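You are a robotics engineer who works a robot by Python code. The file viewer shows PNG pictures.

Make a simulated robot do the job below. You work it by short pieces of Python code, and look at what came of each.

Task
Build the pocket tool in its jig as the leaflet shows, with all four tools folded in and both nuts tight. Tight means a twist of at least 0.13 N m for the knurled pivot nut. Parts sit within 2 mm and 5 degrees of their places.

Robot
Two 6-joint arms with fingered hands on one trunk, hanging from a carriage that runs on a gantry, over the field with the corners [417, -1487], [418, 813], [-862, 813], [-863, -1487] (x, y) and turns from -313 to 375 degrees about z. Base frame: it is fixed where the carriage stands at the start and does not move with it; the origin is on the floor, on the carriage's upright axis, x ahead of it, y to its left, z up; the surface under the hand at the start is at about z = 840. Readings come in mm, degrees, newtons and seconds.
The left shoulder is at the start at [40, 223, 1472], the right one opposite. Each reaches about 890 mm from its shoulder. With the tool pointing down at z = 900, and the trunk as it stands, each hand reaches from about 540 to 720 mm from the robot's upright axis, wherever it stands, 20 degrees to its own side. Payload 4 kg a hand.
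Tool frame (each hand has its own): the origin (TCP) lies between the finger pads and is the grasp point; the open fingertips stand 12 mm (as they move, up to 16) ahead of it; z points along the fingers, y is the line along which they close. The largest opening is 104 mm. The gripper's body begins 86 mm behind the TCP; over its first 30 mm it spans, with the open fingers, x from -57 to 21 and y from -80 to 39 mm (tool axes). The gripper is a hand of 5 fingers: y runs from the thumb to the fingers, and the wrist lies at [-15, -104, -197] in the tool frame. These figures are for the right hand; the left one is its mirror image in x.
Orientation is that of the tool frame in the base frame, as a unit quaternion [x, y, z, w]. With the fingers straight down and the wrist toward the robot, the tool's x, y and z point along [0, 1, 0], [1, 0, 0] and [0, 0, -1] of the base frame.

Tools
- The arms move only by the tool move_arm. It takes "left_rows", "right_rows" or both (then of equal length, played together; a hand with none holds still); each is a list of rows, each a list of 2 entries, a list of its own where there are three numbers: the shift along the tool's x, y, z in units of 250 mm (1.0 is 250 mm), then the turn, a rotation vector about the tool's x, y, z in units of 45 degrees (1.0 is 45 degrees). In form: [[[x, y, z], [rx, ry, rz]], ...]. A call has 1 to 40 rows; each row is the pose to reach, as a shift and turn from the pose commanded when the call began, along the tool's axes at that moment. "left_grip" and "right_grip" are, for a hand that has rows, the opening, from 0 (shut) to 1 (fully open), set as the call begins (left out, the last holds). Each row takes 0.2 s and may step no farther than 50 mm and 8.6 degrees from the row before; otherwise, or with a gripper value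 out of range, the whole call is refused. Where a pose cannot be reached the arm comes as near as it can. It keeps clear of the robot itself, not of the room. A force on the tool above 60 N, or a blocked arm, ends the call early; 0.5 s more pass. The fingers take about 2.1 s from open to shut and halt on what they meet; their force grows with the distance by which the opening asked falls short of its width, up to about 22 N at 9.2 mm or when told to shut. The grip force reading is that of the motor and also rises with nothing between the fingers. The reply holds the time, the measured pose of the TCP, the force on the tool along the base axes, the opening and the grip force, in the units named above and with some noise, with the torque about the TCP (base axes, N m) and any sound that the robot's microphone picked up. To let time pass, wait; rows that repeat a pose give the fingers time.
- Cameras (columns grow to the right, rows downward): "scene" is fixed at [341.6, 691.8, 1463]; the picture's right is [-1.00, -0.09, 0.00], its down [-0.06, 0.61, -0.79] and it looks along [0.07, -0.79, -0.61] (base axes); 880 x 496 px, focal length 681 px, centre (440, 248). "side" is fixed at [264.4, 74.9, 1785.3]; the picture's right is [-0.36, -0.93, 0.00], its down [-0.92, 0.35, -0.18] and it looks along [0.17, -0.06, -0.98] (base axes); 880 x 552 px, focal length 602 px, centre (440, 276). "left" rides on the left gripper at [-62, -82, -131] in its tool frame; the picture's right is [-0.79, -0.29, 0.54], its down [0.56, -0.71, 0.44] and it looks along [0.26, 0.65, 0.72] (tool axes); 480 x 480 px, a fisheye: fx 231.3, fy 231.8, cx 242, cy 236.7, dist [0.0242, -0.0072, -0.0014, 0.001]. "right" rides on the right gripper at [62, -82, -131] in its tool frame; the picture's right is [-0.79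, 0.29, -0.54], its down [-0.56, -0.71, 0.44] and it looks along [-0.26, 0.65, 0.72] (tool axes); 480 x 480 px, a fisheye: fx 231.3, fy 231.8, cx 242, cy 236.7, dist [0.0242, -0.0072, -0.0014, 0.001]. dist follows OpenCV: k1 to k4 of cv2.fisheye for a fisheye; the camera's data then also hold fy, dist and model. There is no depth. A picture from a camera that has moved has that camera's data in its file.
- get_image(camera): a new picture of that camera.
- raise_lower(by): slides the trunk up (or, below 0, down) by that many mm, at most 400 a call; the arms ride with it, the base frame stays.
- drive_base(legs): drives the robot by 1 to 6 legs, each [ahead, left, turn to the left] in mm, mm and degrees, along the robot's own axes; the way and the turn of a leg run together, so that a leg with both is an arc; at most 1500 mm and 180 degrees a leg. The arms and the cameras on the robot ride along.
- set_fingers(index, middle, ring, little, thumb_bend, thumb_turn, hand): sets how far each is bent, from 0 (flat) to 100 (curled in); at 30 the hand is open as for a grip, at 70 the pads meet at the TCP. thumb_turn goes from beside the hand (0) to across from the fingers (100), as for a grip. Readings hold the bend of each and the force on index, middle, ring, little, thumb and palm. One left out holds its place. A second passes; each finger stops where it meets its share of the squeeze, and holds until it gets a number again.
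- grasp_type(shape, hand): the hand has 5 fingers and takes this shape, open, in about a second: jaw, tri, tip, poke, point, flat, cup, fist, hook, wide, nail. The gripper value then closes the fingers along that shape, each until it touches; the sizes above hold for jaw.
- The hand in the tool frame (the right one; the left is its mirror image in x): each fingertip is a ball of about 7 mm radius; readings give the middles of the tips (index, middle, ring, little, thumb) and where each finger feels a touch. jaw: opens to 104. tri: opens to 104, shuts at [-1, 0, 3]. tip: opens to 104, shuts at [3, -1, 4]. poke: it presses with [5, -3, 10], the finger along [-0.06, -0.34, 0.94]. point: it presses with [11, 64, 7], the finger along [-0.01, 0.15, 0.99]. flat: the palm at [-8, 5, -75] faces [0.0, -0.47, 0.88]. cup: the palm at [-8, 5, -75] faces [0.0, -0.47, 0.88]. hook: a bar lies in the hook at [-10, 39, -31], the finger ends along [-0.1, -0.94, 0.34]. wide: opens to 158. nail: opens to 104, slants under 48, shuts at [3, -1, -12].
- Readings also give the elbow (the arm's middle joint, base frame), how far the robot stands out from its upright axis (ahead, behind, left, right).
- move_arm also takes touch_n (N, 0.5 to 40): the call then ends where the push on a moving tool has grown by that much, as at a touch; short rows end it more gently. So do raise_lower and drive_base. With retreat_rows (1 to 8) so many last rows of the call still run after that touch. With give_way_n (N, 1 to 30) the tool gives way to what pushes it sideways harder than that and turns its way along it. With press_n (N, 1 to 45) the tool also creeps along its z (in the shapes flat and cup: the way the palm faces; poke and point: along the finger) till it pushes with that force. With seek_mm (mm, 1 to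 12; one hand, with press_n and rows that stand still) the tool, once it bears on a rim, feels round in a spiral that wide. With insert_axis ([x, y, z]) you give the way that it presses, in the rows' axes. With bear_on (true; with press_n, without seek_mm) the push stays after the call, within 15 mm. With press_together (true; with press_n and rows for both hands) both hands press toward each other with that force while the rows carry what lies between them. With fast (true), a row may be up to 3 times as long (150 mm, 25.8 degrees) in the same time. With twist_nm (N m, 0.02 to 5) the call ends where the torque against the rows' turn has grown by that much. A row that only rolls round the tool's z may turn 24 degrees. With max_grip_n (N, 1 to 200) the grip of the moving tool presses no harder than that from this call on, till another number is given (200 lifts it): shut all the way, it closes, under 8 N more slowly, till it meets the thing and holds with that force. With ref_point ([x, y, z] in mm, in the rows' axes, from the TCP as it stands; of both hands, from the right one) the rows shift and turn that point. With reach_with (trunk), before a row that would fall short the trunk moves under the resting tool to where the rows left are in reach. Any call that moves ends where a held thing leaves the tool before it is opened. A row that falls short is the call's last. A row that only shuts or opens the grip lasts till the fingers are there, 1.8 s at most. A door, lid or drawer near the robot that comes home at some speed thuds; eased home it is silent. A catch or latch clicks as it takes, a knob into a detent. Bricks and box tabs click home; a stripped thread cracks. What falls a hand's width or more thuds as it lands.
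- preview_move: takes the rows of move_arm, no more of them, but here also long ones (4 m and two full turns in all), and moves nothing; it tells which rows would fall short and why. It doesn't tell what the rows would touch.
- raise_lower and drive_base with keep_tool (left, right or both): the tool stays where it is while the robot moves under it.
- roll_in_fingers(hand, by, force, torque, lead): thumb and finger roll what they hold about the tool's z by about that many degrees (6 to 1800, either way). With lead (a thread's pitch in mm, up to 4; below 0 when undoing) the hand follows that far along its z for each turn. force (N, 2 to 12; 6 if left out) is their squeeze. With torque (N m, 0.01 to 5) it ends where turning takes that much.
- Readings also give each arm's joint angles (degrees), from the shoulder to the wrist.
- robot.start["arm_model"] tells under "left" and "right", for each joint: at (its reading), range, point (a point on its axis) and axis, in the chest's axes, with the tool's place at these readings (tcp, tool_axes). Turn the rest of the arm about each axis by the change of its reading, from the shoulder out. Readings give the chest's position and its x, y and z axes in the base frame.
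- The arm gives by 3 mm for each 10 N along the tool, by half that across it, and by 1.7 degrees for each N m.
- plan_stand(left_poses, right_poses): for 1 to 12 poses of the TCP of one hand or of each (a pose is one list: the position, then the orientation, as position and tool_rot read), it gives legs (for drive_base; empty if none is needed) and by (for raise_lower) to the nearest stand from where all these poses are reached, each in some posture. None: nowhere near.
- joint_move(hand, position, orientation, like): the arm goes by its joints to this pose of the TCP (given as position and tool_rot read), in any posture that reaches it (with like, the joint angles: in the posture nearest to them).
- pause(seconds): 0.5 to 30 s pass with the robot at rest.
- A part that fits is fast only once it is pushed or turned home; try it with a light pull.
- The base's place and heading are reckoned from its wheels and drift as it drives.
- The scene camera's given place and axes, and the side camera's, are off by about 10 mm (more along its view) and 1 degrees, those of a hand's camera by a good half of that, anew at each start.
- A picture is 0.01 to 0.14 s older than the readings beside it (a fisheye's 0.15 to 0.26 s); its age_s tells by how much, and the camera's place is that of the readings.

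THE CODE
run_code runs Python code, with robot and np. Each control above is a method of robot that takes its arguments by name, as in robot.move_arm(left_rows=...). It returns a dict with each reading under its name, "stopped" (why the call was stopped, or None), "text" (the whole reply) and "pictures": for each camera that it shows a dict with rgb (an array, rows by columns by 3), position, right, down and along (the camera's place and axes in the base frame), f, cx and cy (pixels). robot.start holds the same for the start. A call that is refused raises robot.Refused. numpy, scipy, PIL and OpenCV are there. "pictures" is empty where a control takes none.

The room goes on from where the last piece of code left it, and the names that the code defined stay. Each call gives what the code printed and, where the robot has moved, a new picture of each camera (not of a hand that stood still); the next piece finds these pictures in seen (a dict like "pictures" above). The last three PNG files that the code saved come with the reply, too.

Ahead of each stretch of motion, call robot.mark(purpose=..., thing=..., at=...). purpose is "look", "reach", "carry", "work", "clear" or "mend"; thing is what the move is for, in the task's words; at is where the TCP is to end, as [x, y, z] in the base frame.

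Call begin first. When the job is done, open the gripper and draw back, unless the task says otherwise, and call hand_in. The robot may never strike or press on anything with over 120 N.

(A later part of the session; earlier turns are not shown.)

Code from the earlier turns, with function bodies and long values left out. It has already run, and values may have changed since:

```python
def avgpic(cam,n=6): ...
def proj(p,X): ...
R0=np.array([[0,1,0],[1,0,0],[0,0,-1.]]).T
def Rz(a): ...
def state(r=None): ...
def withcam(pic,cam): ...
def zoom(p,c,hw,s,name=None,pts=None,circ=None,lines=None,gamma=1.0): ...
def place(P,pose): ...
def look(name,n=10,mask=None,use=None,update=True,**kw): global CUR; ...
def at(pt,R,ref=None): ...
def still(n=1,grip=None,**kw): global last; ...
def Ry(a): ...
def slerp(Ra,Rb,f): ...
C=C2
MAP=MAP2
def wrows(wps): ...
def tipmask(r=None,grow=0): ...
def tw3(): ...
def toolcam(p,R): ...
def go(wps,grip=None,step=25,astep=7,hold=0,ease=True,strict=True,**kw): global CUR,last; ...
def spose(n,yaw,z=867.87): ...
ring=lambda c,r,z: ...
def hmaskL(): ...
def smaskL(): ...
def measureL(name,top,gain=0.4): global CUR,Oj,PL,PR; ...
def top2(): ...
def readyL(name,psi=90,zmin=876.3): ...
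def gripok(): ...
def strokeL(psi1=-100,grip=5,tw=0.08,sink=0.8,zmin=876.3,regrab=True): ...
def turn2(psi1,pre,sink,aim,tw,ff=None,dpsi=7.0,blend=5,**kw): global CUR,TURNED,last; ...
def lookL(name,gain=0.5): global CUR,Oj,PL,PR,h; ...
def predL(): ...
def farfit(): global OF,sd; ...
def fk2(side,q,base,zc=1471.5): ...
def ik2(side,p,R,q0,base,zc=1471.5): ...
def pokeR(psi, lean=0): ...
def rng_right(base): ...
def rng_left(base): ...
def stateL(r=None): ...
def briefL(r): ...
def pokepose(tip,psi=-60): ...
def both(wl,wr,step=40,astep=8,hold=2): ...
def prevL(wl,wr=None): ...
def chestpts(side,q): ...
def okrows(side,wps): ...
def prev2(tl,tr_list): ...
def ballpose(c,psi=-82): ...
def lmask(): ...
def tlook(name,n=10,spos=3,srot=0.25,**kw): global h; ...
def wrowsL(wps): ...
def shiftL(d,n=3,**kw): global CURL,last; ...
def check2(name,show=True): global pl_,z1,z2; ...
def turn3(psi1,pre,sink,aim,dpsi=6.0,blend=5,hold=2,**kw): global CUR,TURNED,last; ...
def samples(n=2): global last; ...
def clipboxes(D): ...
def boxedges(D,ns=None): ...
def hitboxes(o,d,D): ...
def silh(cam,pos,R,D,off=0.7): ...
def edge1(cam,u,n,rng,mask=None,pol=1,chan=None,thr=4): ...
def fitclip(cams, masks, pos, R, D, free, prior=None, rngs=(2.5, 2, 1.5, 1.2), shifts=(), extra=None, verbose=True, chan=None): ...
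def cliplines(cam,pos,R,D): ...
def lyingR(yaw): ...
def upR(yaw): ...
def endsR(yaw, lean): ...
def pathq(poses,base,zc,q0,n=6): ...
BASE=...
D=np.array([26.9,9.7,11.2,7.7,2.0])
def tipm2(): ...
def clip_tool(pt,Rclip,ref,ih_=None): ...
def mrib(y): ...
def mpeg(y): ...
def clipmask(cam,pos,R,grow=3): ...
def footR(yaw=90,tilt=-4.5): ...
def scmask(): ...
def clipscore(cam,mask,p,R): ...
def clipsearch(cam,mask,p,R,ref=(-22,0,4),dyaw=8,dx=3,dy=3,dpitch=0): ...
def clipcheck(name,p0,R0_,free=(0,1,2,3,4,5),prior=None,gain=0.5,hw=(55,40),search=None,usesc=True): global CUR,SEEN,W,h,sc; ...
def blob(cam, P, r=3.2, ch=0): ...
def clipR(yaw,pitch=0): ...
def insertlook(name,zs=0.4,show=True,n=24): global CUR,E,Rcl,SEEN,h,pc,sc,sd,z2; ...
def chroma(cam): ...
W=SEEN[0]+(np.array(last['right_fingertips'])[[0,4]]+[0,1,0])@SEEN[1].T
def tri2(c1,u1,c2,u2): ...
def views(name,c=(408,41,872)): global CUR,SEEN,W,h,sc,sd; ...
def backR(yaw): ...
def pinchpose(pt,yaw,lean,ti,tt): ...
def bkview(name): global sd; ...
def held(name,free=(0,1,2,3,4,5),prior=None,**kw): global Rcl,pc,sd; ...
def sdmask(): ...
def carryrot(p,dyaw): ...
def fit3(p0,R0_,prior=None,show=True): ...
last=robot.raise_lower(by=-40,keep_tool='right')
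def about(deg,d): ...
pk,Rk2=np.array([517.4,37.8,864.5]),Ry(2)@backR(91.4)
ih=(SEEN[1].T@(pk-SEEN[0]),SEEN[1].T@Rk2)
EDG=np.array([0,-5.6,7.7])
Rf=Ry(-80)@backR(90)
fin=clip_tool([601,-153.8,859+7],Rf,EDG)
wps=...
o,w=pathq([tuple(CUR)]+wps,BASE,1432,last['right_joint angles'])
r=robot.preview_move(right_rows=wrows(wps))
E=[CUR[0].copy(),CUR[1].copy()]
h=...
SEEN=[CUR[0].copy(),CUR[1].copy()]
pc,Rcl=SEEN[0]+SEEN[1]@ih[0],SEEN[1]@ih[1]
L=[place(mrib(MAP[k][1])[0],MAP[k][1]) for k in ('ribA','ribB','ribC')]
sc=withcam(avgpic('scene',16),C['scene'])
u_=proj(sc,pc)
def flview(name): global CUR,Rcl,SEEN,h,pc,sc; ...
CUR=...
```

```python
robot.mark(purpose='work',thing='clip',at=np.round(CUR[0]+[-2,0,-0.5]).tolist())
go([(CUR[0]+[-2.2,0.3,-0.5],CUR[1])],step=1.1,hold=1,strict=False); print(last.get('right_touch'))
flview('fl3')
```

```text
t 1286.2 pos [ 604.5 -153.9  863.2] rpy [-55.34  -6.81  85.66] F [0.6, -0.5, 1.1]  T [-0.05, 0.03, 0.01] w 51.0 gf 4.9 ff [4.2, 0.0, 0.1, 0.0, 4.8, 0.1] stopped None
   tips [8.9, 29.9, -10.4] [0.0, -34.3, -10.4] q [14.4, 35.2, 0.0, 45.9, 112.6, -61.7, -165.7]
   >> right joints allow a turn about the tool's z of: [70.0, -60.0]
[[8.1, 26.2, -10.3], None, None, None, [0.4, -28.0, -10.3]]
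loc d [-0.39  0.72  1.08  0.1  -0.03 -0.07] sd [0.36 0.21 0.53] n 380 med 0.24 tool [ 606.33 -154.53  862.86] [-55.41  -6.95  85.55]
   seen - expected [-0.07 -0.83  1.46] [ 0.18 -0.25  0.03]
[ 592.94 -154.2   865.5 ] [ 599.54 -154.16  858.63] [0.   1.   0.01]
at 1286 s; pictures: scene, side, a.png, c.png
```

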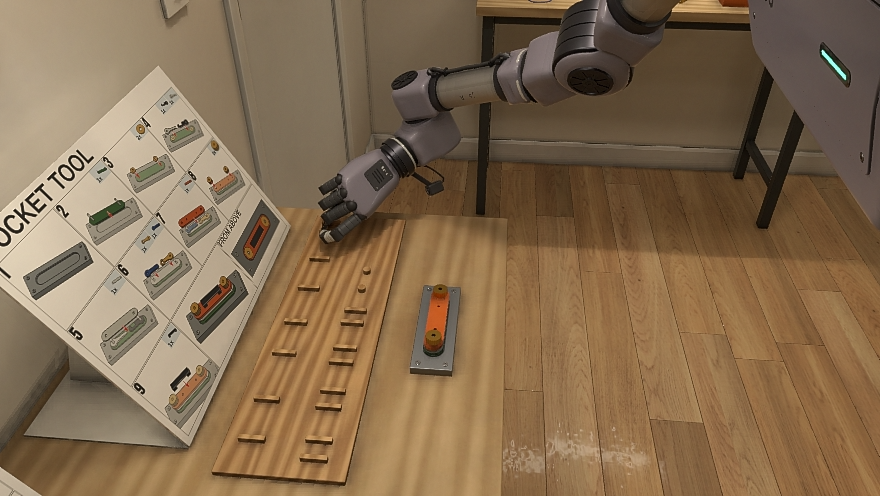

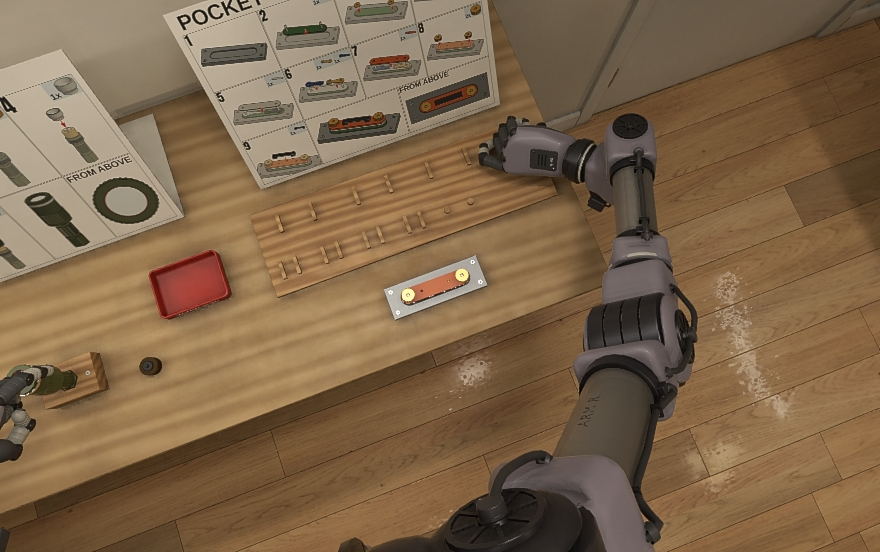

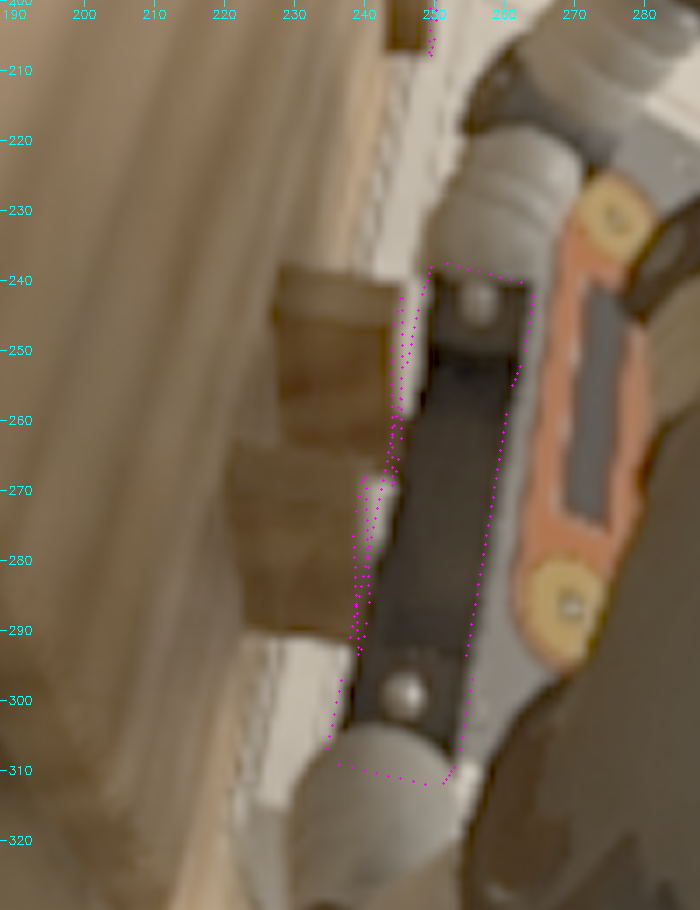

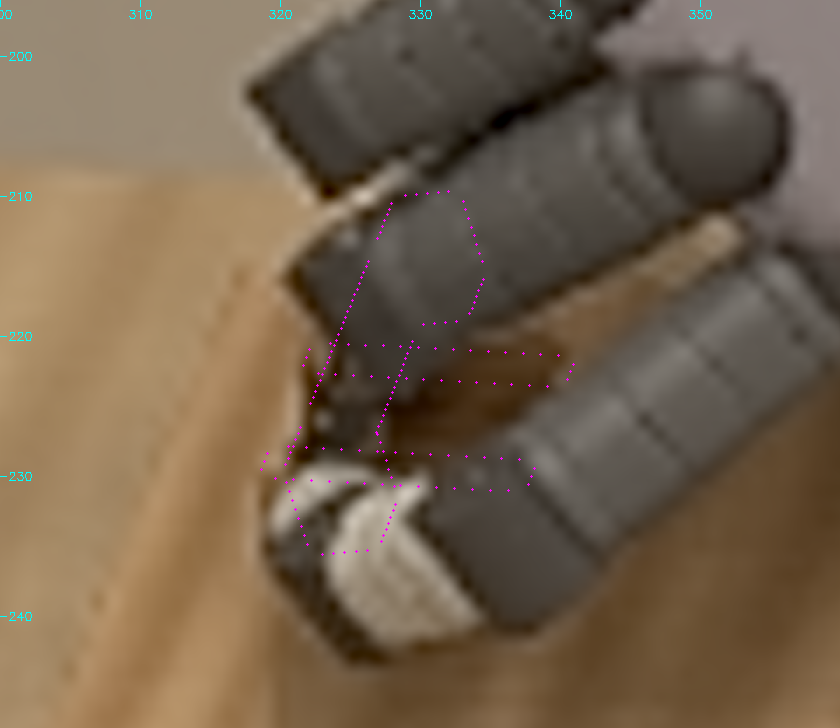

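```python
robot.mark(purpose='clear',thing='clip',at=np.round(CUR[0]).tolist())
still(3,grip=60/104)
h=withcam(avgpic('right',24),h); zoom(h,(238,265),(50,65),7,'a.png',gamma=0.45,lines=L)
sc=withcam(avgpic('scene',16),C['scene']); u_=proj(sc,pc); zoom(sc,(round(u_[0]),round(u_[1])),(30,26),14,'c.png',gamma=0.7,lines=L)
```

```text
t 1287.9 pos [ 604.1 -153.8  862.8] rpy [-55.43  -6.86  85.57] F [-0.1, -0.8, -0.2] [0.1, -0.1, 0.25] T [0.0, -0.01, 0.0] w 60.1 gf 0.0 ff [0.0, 0.0, 0.0, 0.1, 0.1, 0.0] stopped None
   tips [9.3, 36.7, -3.9] [-0.4, -36.8, -5.0] q [14.4, 35.2, 0.0, 45.8, 112.6, -61.8, -165.8]
   >> right joints allow a turn about the tool's z of: [70.0, -60.0]
   touch None
at 1288 s; pictures: scene, right, side, a.png, c.png
```

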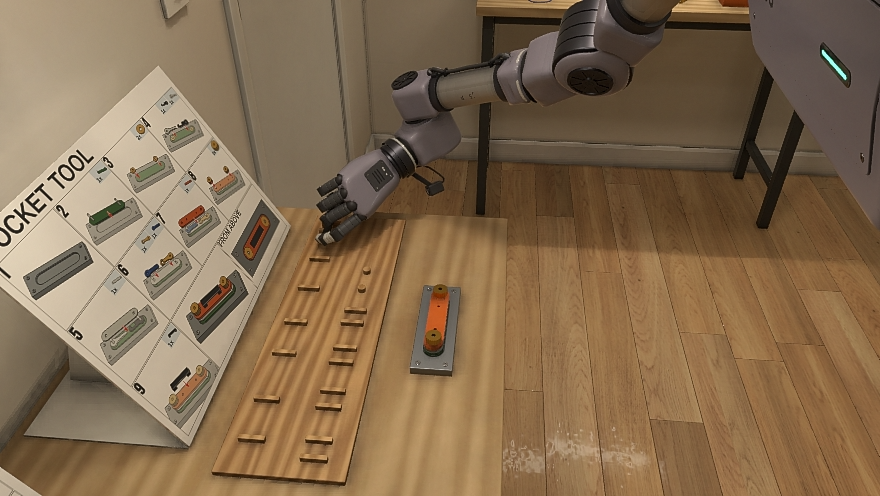

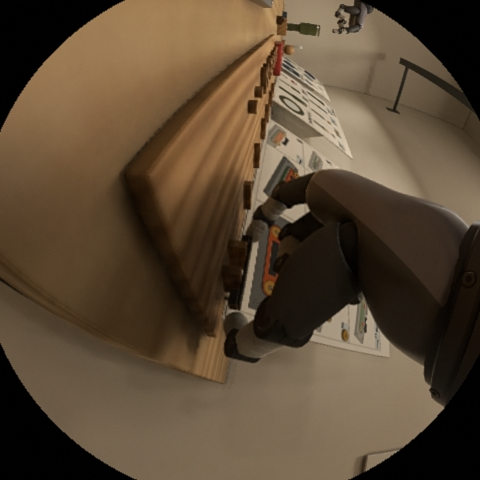

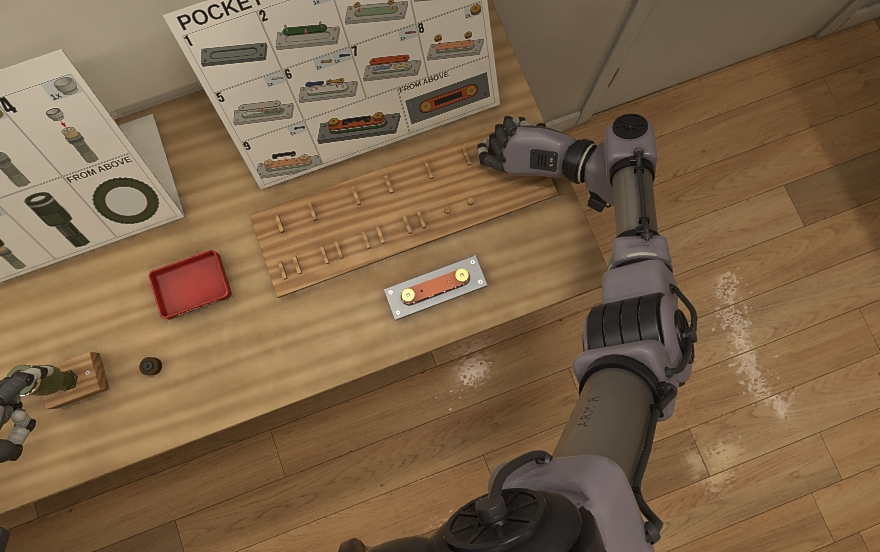

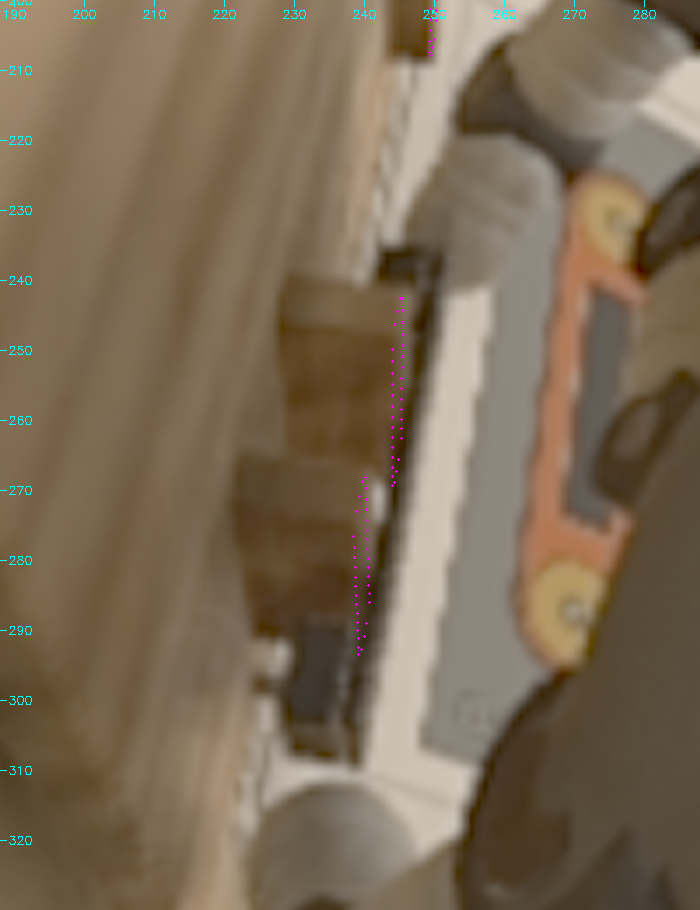

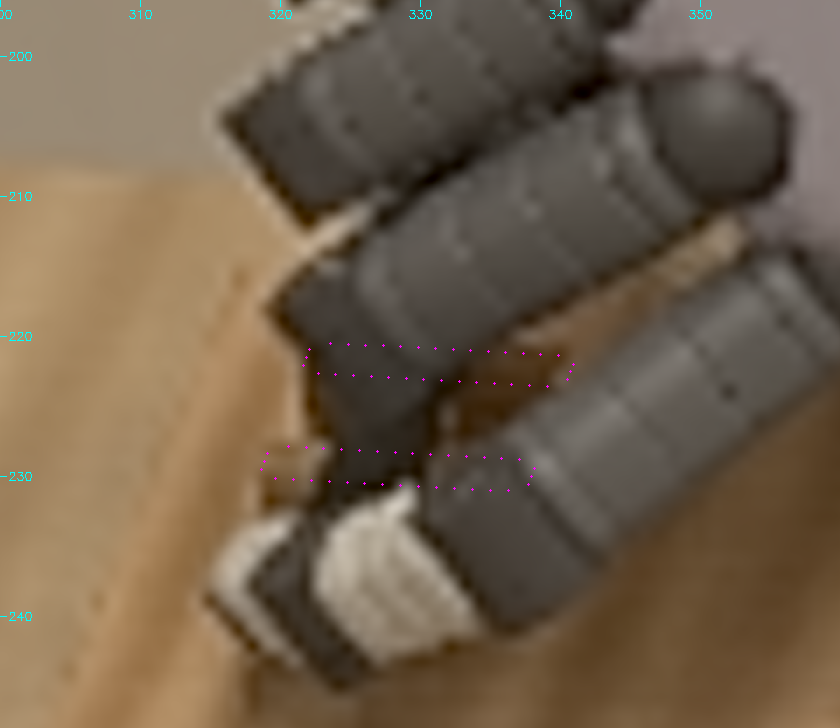

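```python
CUR=[0.5*(CUR[0]+SEEN[0]),CUR[1]]
NM=np.array([4.0,-0.1,-12.55])
Rn=Rz(-9.5)@R0
tgt=at([596,-154,882],Rn,NM)
PM=np.array([4.5,0,-5.]); P0=CUR[0]+CUR[1]@PM
wps=[(CUR[0]+[-1,0,18],CUR[1]),at(P0+[-4,0,34],slerp(CUR[1],Rn,0.3),PM),at([596,-154,898],slerp(CUR[1],Rn,0.8),NM),tgt]
o,w=pathq([tuple(CUR)]+wps,BASE,1432,last['right_joint angles']); print(w,np.array(o))
r=robot.preview_move(right_rows=wrows(wps)); print(r['text'])
if 'every row is in reach' in r['text']:
    robot.mark(purpose='clear',thing='clip',at=np.round(wps[0][0]).tolist())
    go(wps[:1],step=9,ease=False)
    robot.mark(purpose='reach',thing='clip',at=np.round(tgt[0]).tolist())
    go(wps[1:],grip=22/104,step=14,astep=7.5)
```

```text
1.9326762412674725e-12 [[  15.01   35.03    0.     45.28  112.07  -61.84 -165.55]
 [  10.64   36.94    0.     54.24  112.5   -59.11 -160.11]
 [  -1.9    37.43    0.     78.81   95.77  -33.52 -110.26]
 [   0.83   25.98    0.     83.46   29.08  -38.6   -15.95]
 [   5.83   22.97    0.     77.92   20.1   -47.79    4.7 ]]
every row is in reach
right fingertips at the last pose, as now bent (base frame): [[631.0, -155.0, 874.0], [588.0, -167.0, 917.0], [582.0, -183.0, 926.0], [577.0, -198.0, 932.0], [557.0, -152.0, 875.0]]
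t 1289.0 pos [ 603.  -153.7  880.2] rpy [-55.18  -6.85  85.55] F [0.2, -0.1, -0.7]  T [-0.04, 0.0, 0.03] w 60.1 gf 0.1 ff [0.0, 0.1, 0.0, 0.0, 0.1, 0.1] stopped None
   tips [9.3, 36.7, -3.9] [-0.4, -36.8, -5.0] q [10.3, 37.0, 0.0, 54.3, 113.1, -59.1, -160.6]
   >> right joints allow a turn about the tool's z of: [60.0, -70.0]
t 1292.6 pos [ 592.  -157.8  870.6] rpy [-0.06 -0.25 -9.41] F [0.3, 0.4, -0.7]  T [-0.03, 0.02, -0.02] w 21.1 gf 0.1 ff [0.1, 0.0, 0.0, 0.0, 0.1, 0.0] stopped None
   tips [6.6, 17.1, -11.7] [1.4, -18.7, -12.9] q [5.1, 23.0, 0.0, 78.6, 19.9, -47.4, 5.0]
   >> right joints allow a turn about the tool's z of: [120.0, -70.0]
at 1293 s; pictures: scene, right, side
```

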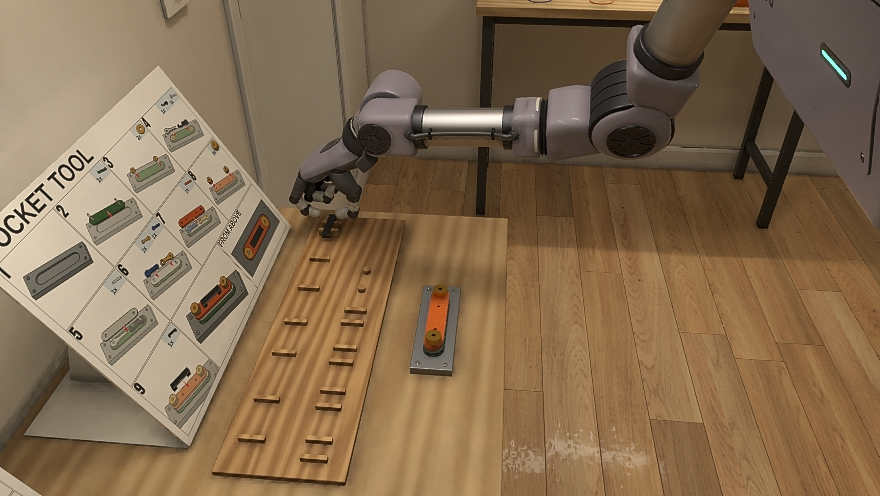

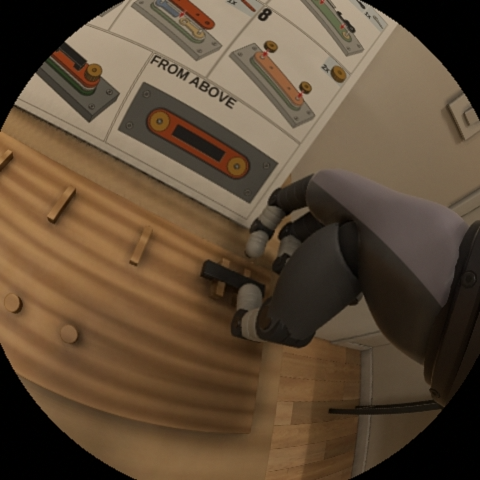

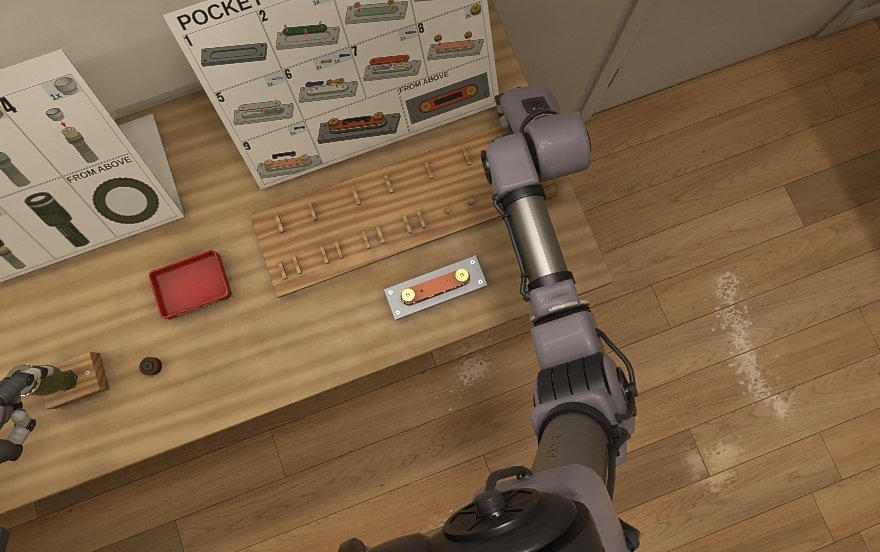

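```python
pk,Rk2=np.array([595.5,-153.5,853.3]),upR(90)
pk,Rk2=clipcheck('up1',pk,Rk2,free=(0,1,5),prior={0:3,1:3,5:5},gain=0.75,hw=(55,45),search=dict(ref=(0,0,4),dyaw=6,dx=4,dy=4))
print(W)
u_=proj(sc,pk+[0,0,14]); zoom(sc,(round(u_[0]),round(u_[1])),(42,28),11,'b.png',gamma=0.7,lines=L+[cliplines(sc,pk,Rk2,D)],circ=[(W[0],7),(W[1],7.4)])
```

```text
loc d [-1.17 -0.68  1.06 -0.03 -0.   -0.02] sd [0.38 0.43 0.27] n 199 med 0.21 tool [ 594.3  -158.22  869.53] [-0.18 -0.31 -9.39]
   seen - expected [-1.14 -0.26  0.08] [-0.23 -0.28  0.11]
clip [ 595.13 -154.43  853.3     0.      0.      1.66   26.9     9.7    11.2     7.7     2.  ] sd [0.08 0.11 0.28] [(60, 0.12)]
tips in clip frame [[-0.2, -18.1, 28.0], [0.6, 18.1, 29.0]] pins [[595.19, -176.43, 850.3], [595.07, -132.43, 850.3]] h axis [0. 0. 1.] yaw 90.16081216397332
[[ 613.18 -154.62  881.31]
 [ 577.01 -153.9   882.33]]
at 1293 s; pictures: a.png, b.png
```

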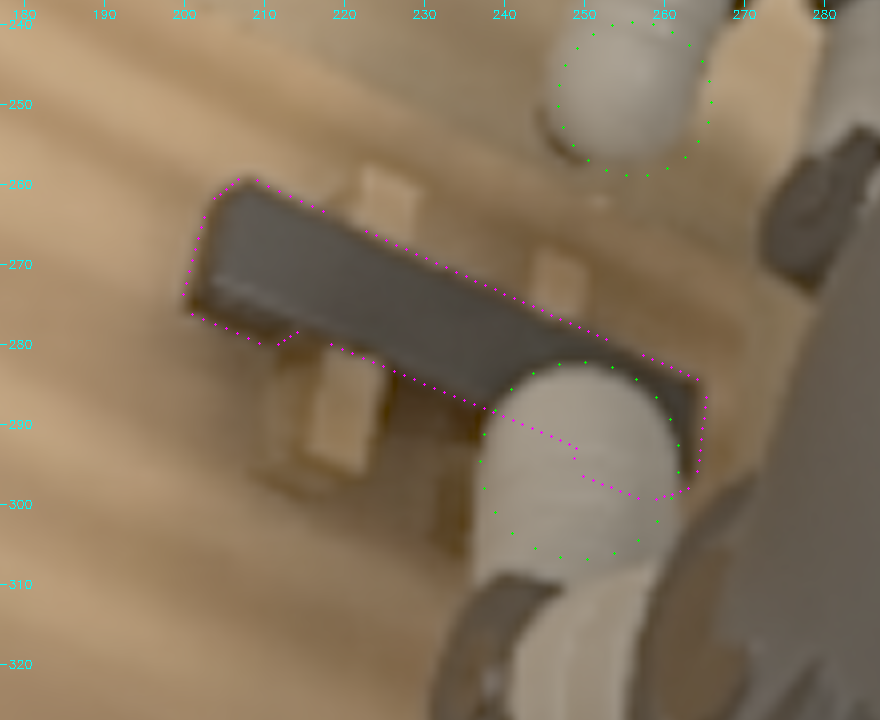

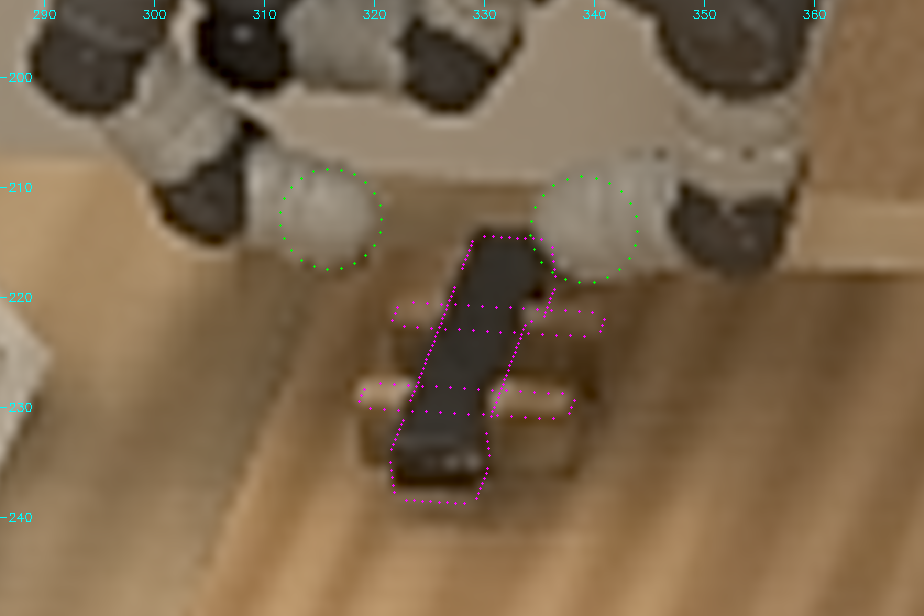

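```python
d=np.array([595.1,-154.3,866.8])-(CUR[0]+CUR[1]@np.array([4.0,0.2,-12.3])); print(d)
Rn=Rz(-9.3)@R0
tgt=at([595.1,-154.3,866.6],Rn,np.array([4.0,0.2,-12.3]))
go([(tgt[0]+[0,0,5],Rn),tgt],step=3,hold=1,touch_n=2,strict=False); print(last.get('right_touch'))
if last['stopped']: CUR=[np.r_[tgt[0][:2],state()[0][2]-1.0],CUR[1]]
p_,R_=clipcheck('up2',pk,Rk2,free=(0,1,5),prior={0:1,1:1,5:2},gain=0.75,hw=(55,45))
print(W)
u_=proj(sc,pk+[0,0,14]); zoom(sc,(round(u_[0]),round(u_[1])),(42,28),11,'b.png',gamma=0.7,lines=L+[cliplines(sc,pk,Rk2,D)],circ=[(W[0],7),(W[1],7.4)])
```

```text
[ -0.29  -0.09 -15.  ]
t 1294.4 pos [ 594.1 -157.9  855.4] rpy [ 0.42 -0.21 -9.41] F [0.4, -0.7, 0.2]  T [-0.02, -0.01, -0.02] w 21.1 gf 0.1 ff [0.0, 0.0, 0.0, 0.1, 0.1, 0.0] stopped None
   tips [6.6, 17.1, -11.7] [1.4, -18.7, -12.9] q [6.0, 22.3, 0.0, 75.2, 20.7, -45.1, 3.4]
   >> right joints allow a turn about the tool's z of: [120.0, -70.0]
None
loc d [ 0.78 -0.53  0.57 -0.05  0.02  0.03] sd [0.37 0.42 0.25] n 184 med 0.26 tool [ 593.25 -157.93  855.48] [ 0.31 -0.12 -9.32]
   seen - expected [-1.01  0.28  1.18] [ 0.28 -0.17 -0.02]
clip [ 594.83 -154.68  853.3     0.      0.     -0.32   26.9     9.7    11.2     7.7     2.  ] sd [0.06 0.1  0.21] [(69, 0.16)]
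tips in clip frame [[0.3, -17.3, 14.0], [0.9, 18.9, 15.0]] pins [[594.77, -176.68, 850.3], [594.89, -132.68, 850.3]] h axis [0. 0. 1.] yaw 89.84062301258955
[[ 612.14 -154.41  867.25]
 [ 575.97 -153.75  868.35]]
at 1294 s; pictures: scene, right, side, a.png, b.png
```

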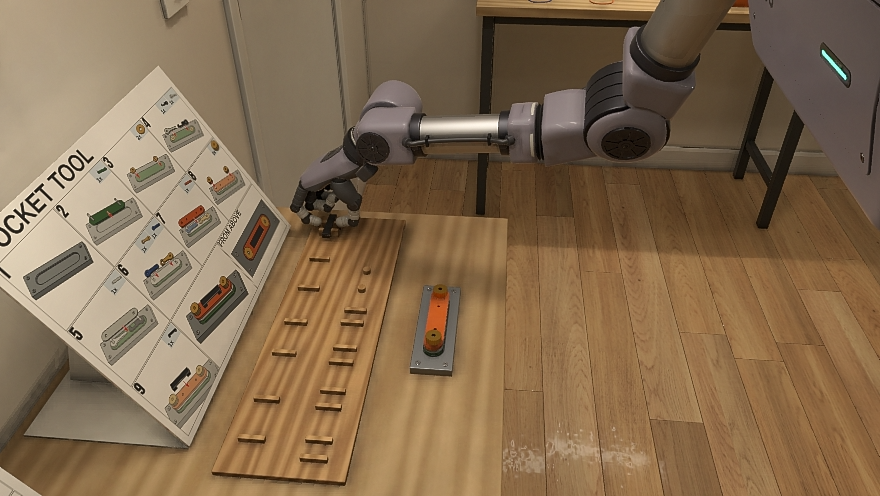

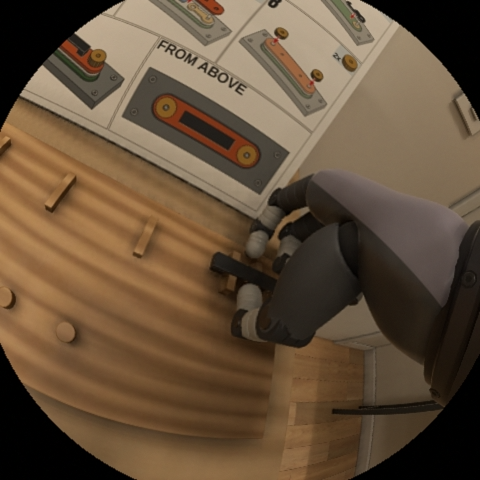

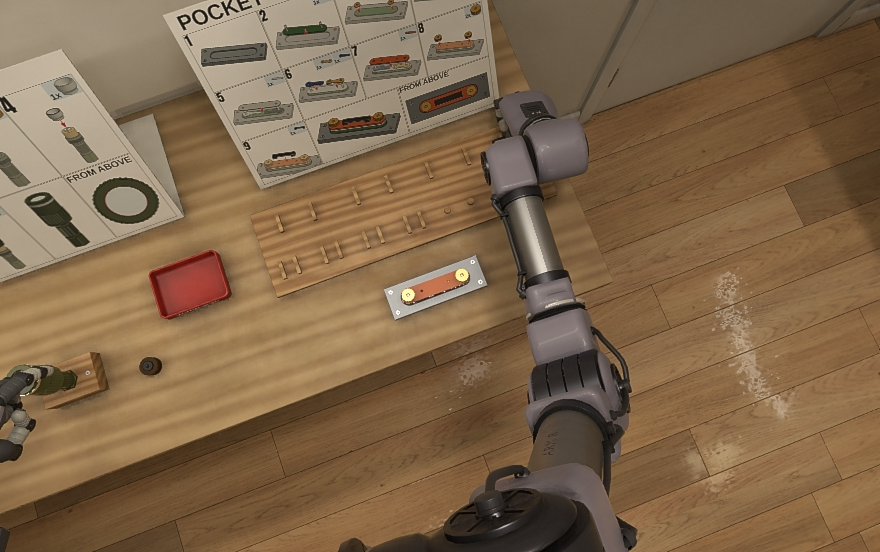

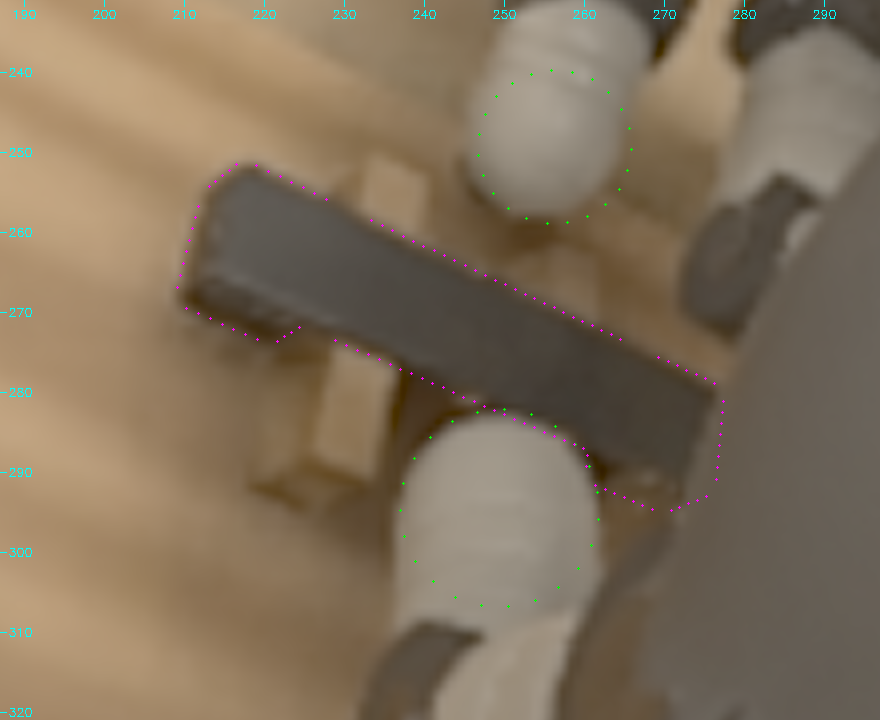

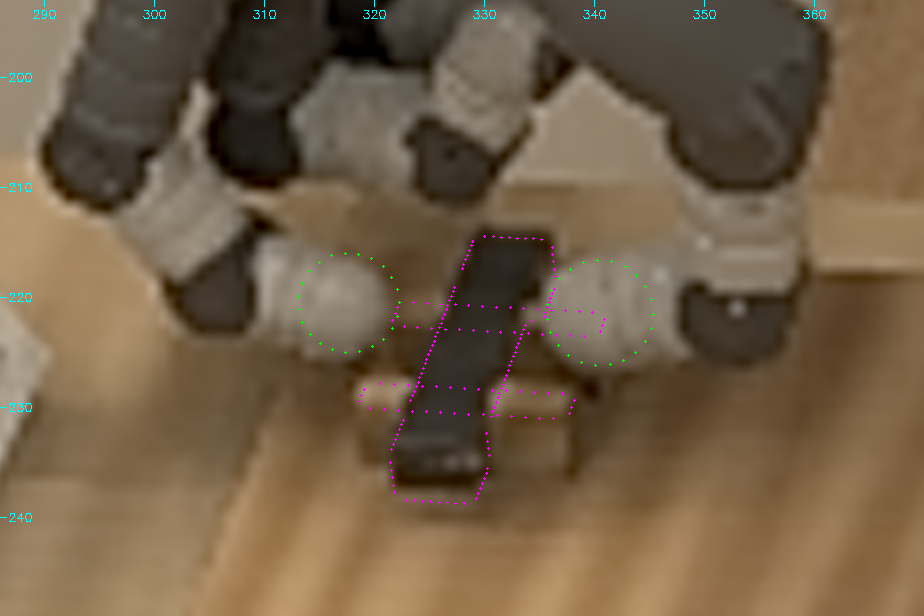

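```python
go([(CUR[0]+[0.7,-0.5,0],CUR[1]),(CUR[0]+[0.7,-0.5,-2.0],CUR[1])],grip=14.5/104,step=0.8,hold=1,ease=False,touch_n=2.5,strict=False); print(last.get('right_touch'))
if last['stopped']: CUR=[np.r_[SEEN[0][:2]+[0.7,-0.5],state()[0][2]],CUR[1]]
p_,R_=clipcheck('up3',pk,Rk2,free=(0,1,5),prior={0:1,1:1,5:2},gain=0.75,hw=(55,45))
print(W)
u_=proj(sc,pk+[0,0,14]); zoom(sc,(round(u_[0]),round(u_[1])),(42,28),11,'b.png',gamma=0.7,lines=L+[cliplines(sc,pk,Rk2,D)],circ=[(W[0],7),(W[1],7.4)])
```

```text
t 1296.2 pos [ 595.1 -158.1  854. ] rpy [ 0.42 -0.21 -9.41] F [0.2, 0.2, -0.4]  T [0.02, 0.0, 0.02] w 13.6 gf 0.0 ff [0.1, 0.0, 0.0, 0.0, 0.0, 0.1] stopped None
   tips [7.2, 12.8, -12.0] [0.9, -15.0, -13.0] q [6.2, 22.2, 0.0, 74.6, 20.8, -44.8, 3.1]
   >> right joints allow a turn about the tool's z of: [110.0, -70.0]
None
loc d [-1.12  0.42  0.28 -0.05  0.05  0.04] sd [0.37 0.41 0.26] n 180 med 0.28 tool [ 594.25 -158.22  853.34] [ 0.37 -0.16 -9.31]
   seen - expected [0.05 0.29 0.16] [ 0.13 -0.09  0.01]
clip [ 594.83 -154.66  853.3     0.      0.     -0.1    26.9     9.7    11.2     7.7     2.  ] sd [0.08 0.1  0.29] [(51, 0.11)]
tips in clip frame [[1.2, -14.2, 12.1], [-0.5, 14.3, 13.0]] pins [[594.85, -176.66, 850.3], [594.81, -132.66, 850.3]] h axis [0. 0. 1.] yaw 90.05688087010252
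[[ 608.99 -153.42  865.42]
 [ 580.53 -155.14  866.31]]
at 1296 s; pictures: scene, right, side, a.png, b.png
```

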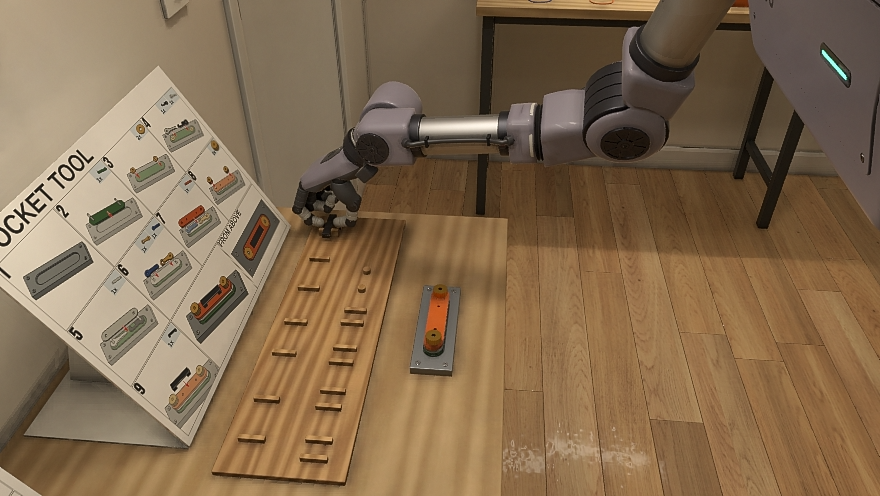

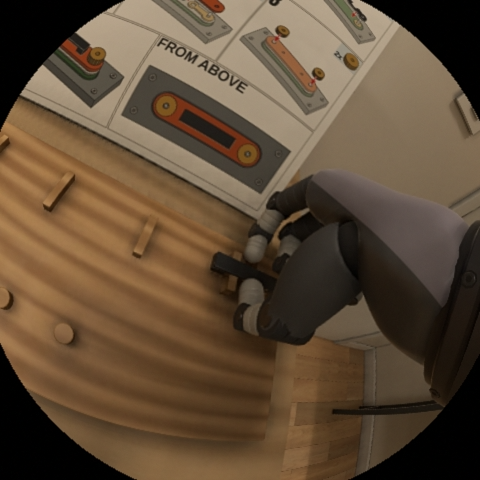

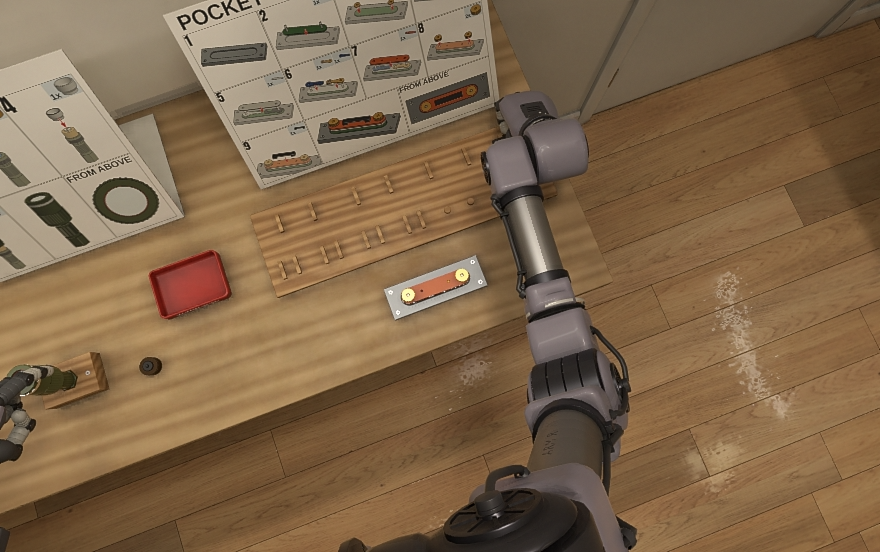

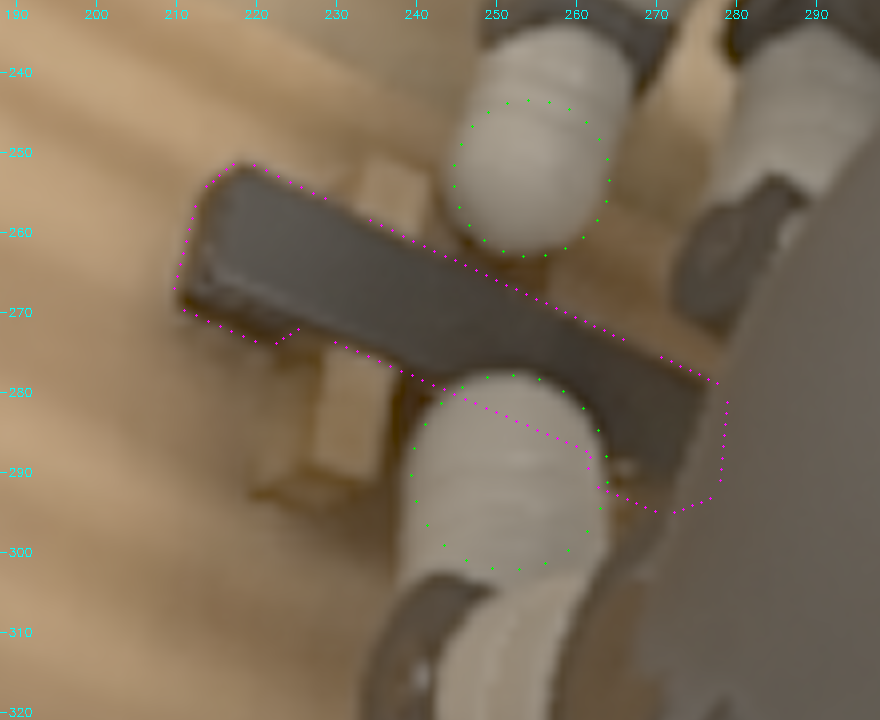

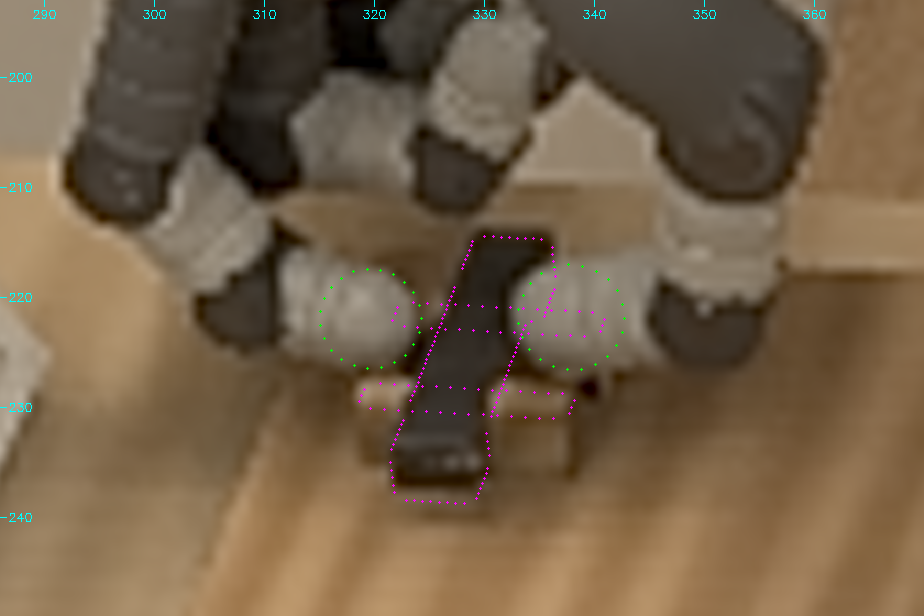

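```python
still(5,grip=0.0,max_grip_n=5)
p_,R_=clipcheck('up4',pk,Rk2,free=(0,1,2,3,4,5),prior={0:1.5,1:1,2:0.7,3:2,4:4,5:4},gain=0.5,hw=(55,45))
print(W)
u_=proj(sc,pk+[0,0,14]); zoom(sc,(round(u_[0]),round(u_[1])),(42,28),11,'b.png',gamma=0.7,lines=L+[cliplines(sc,p_,R_,D)],circ=[(W[0],7),(W[1],7.4)])
```

```text
t 1298.0 pos [ 595.2 -157.8  854.4] rpy [ 0.42 -0.21 -9.41] F [-0.1, 1.6, 1.4] [-0.27, 0.78, 0.91] T [-0.02, 0.0, 0.0] w 7.7 gf 4.6 ff [3.7, 0.1, 0.0, 0.1, 4.8, 0.1] stopped None
   tips [7.3, 9.0, -12.1] [1.1, -12.8, -13.1] q [6.2, 22.2, 0.0, 74.7, 20.7, -44.8, 3.2]
   >> right joints allow a turn about the tool's z of: [110.0, -70.0]
   touch [[6.5, 5.2, -8.8], None, None, None, [0.3, -7.5, -7.7]]
loc d [-1.58  0.6   1.63 -0.02  0.02  0.05] sd [0.36 0.4  0.25] n 169 med 0.28 tool [ 594.86 -158.1   852.46] [ 0.36 -0.16 -9.35]
   seen - expected [ 0.63  0.19 -0.84] [ 0.02 -0.02 -0.05]
clip [ 595.09 -154.3   853.33   -0.68   -0.17    2.89   26.9     9.7    11.2     7.7     2.  ] sd [0.4  0.32 0.59 1.51 1.54 0.91] [(48, 0.12)]
tips in clip frame [[1.0, -10.9, 11.3], [-0.4, 11.7, 12.2]] pins [[596.28, -176.3, 850.59], [593.93, -132.37, 850.07]] h axis [-0.    0.01  1.  ] yaw 93.05492129152879
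[[ 605.87 -152.59  864.63]
 [ 583.35 -155.17  865.53]]
at 1298 s; pictures: scene, right, side, a.png, b.png
```

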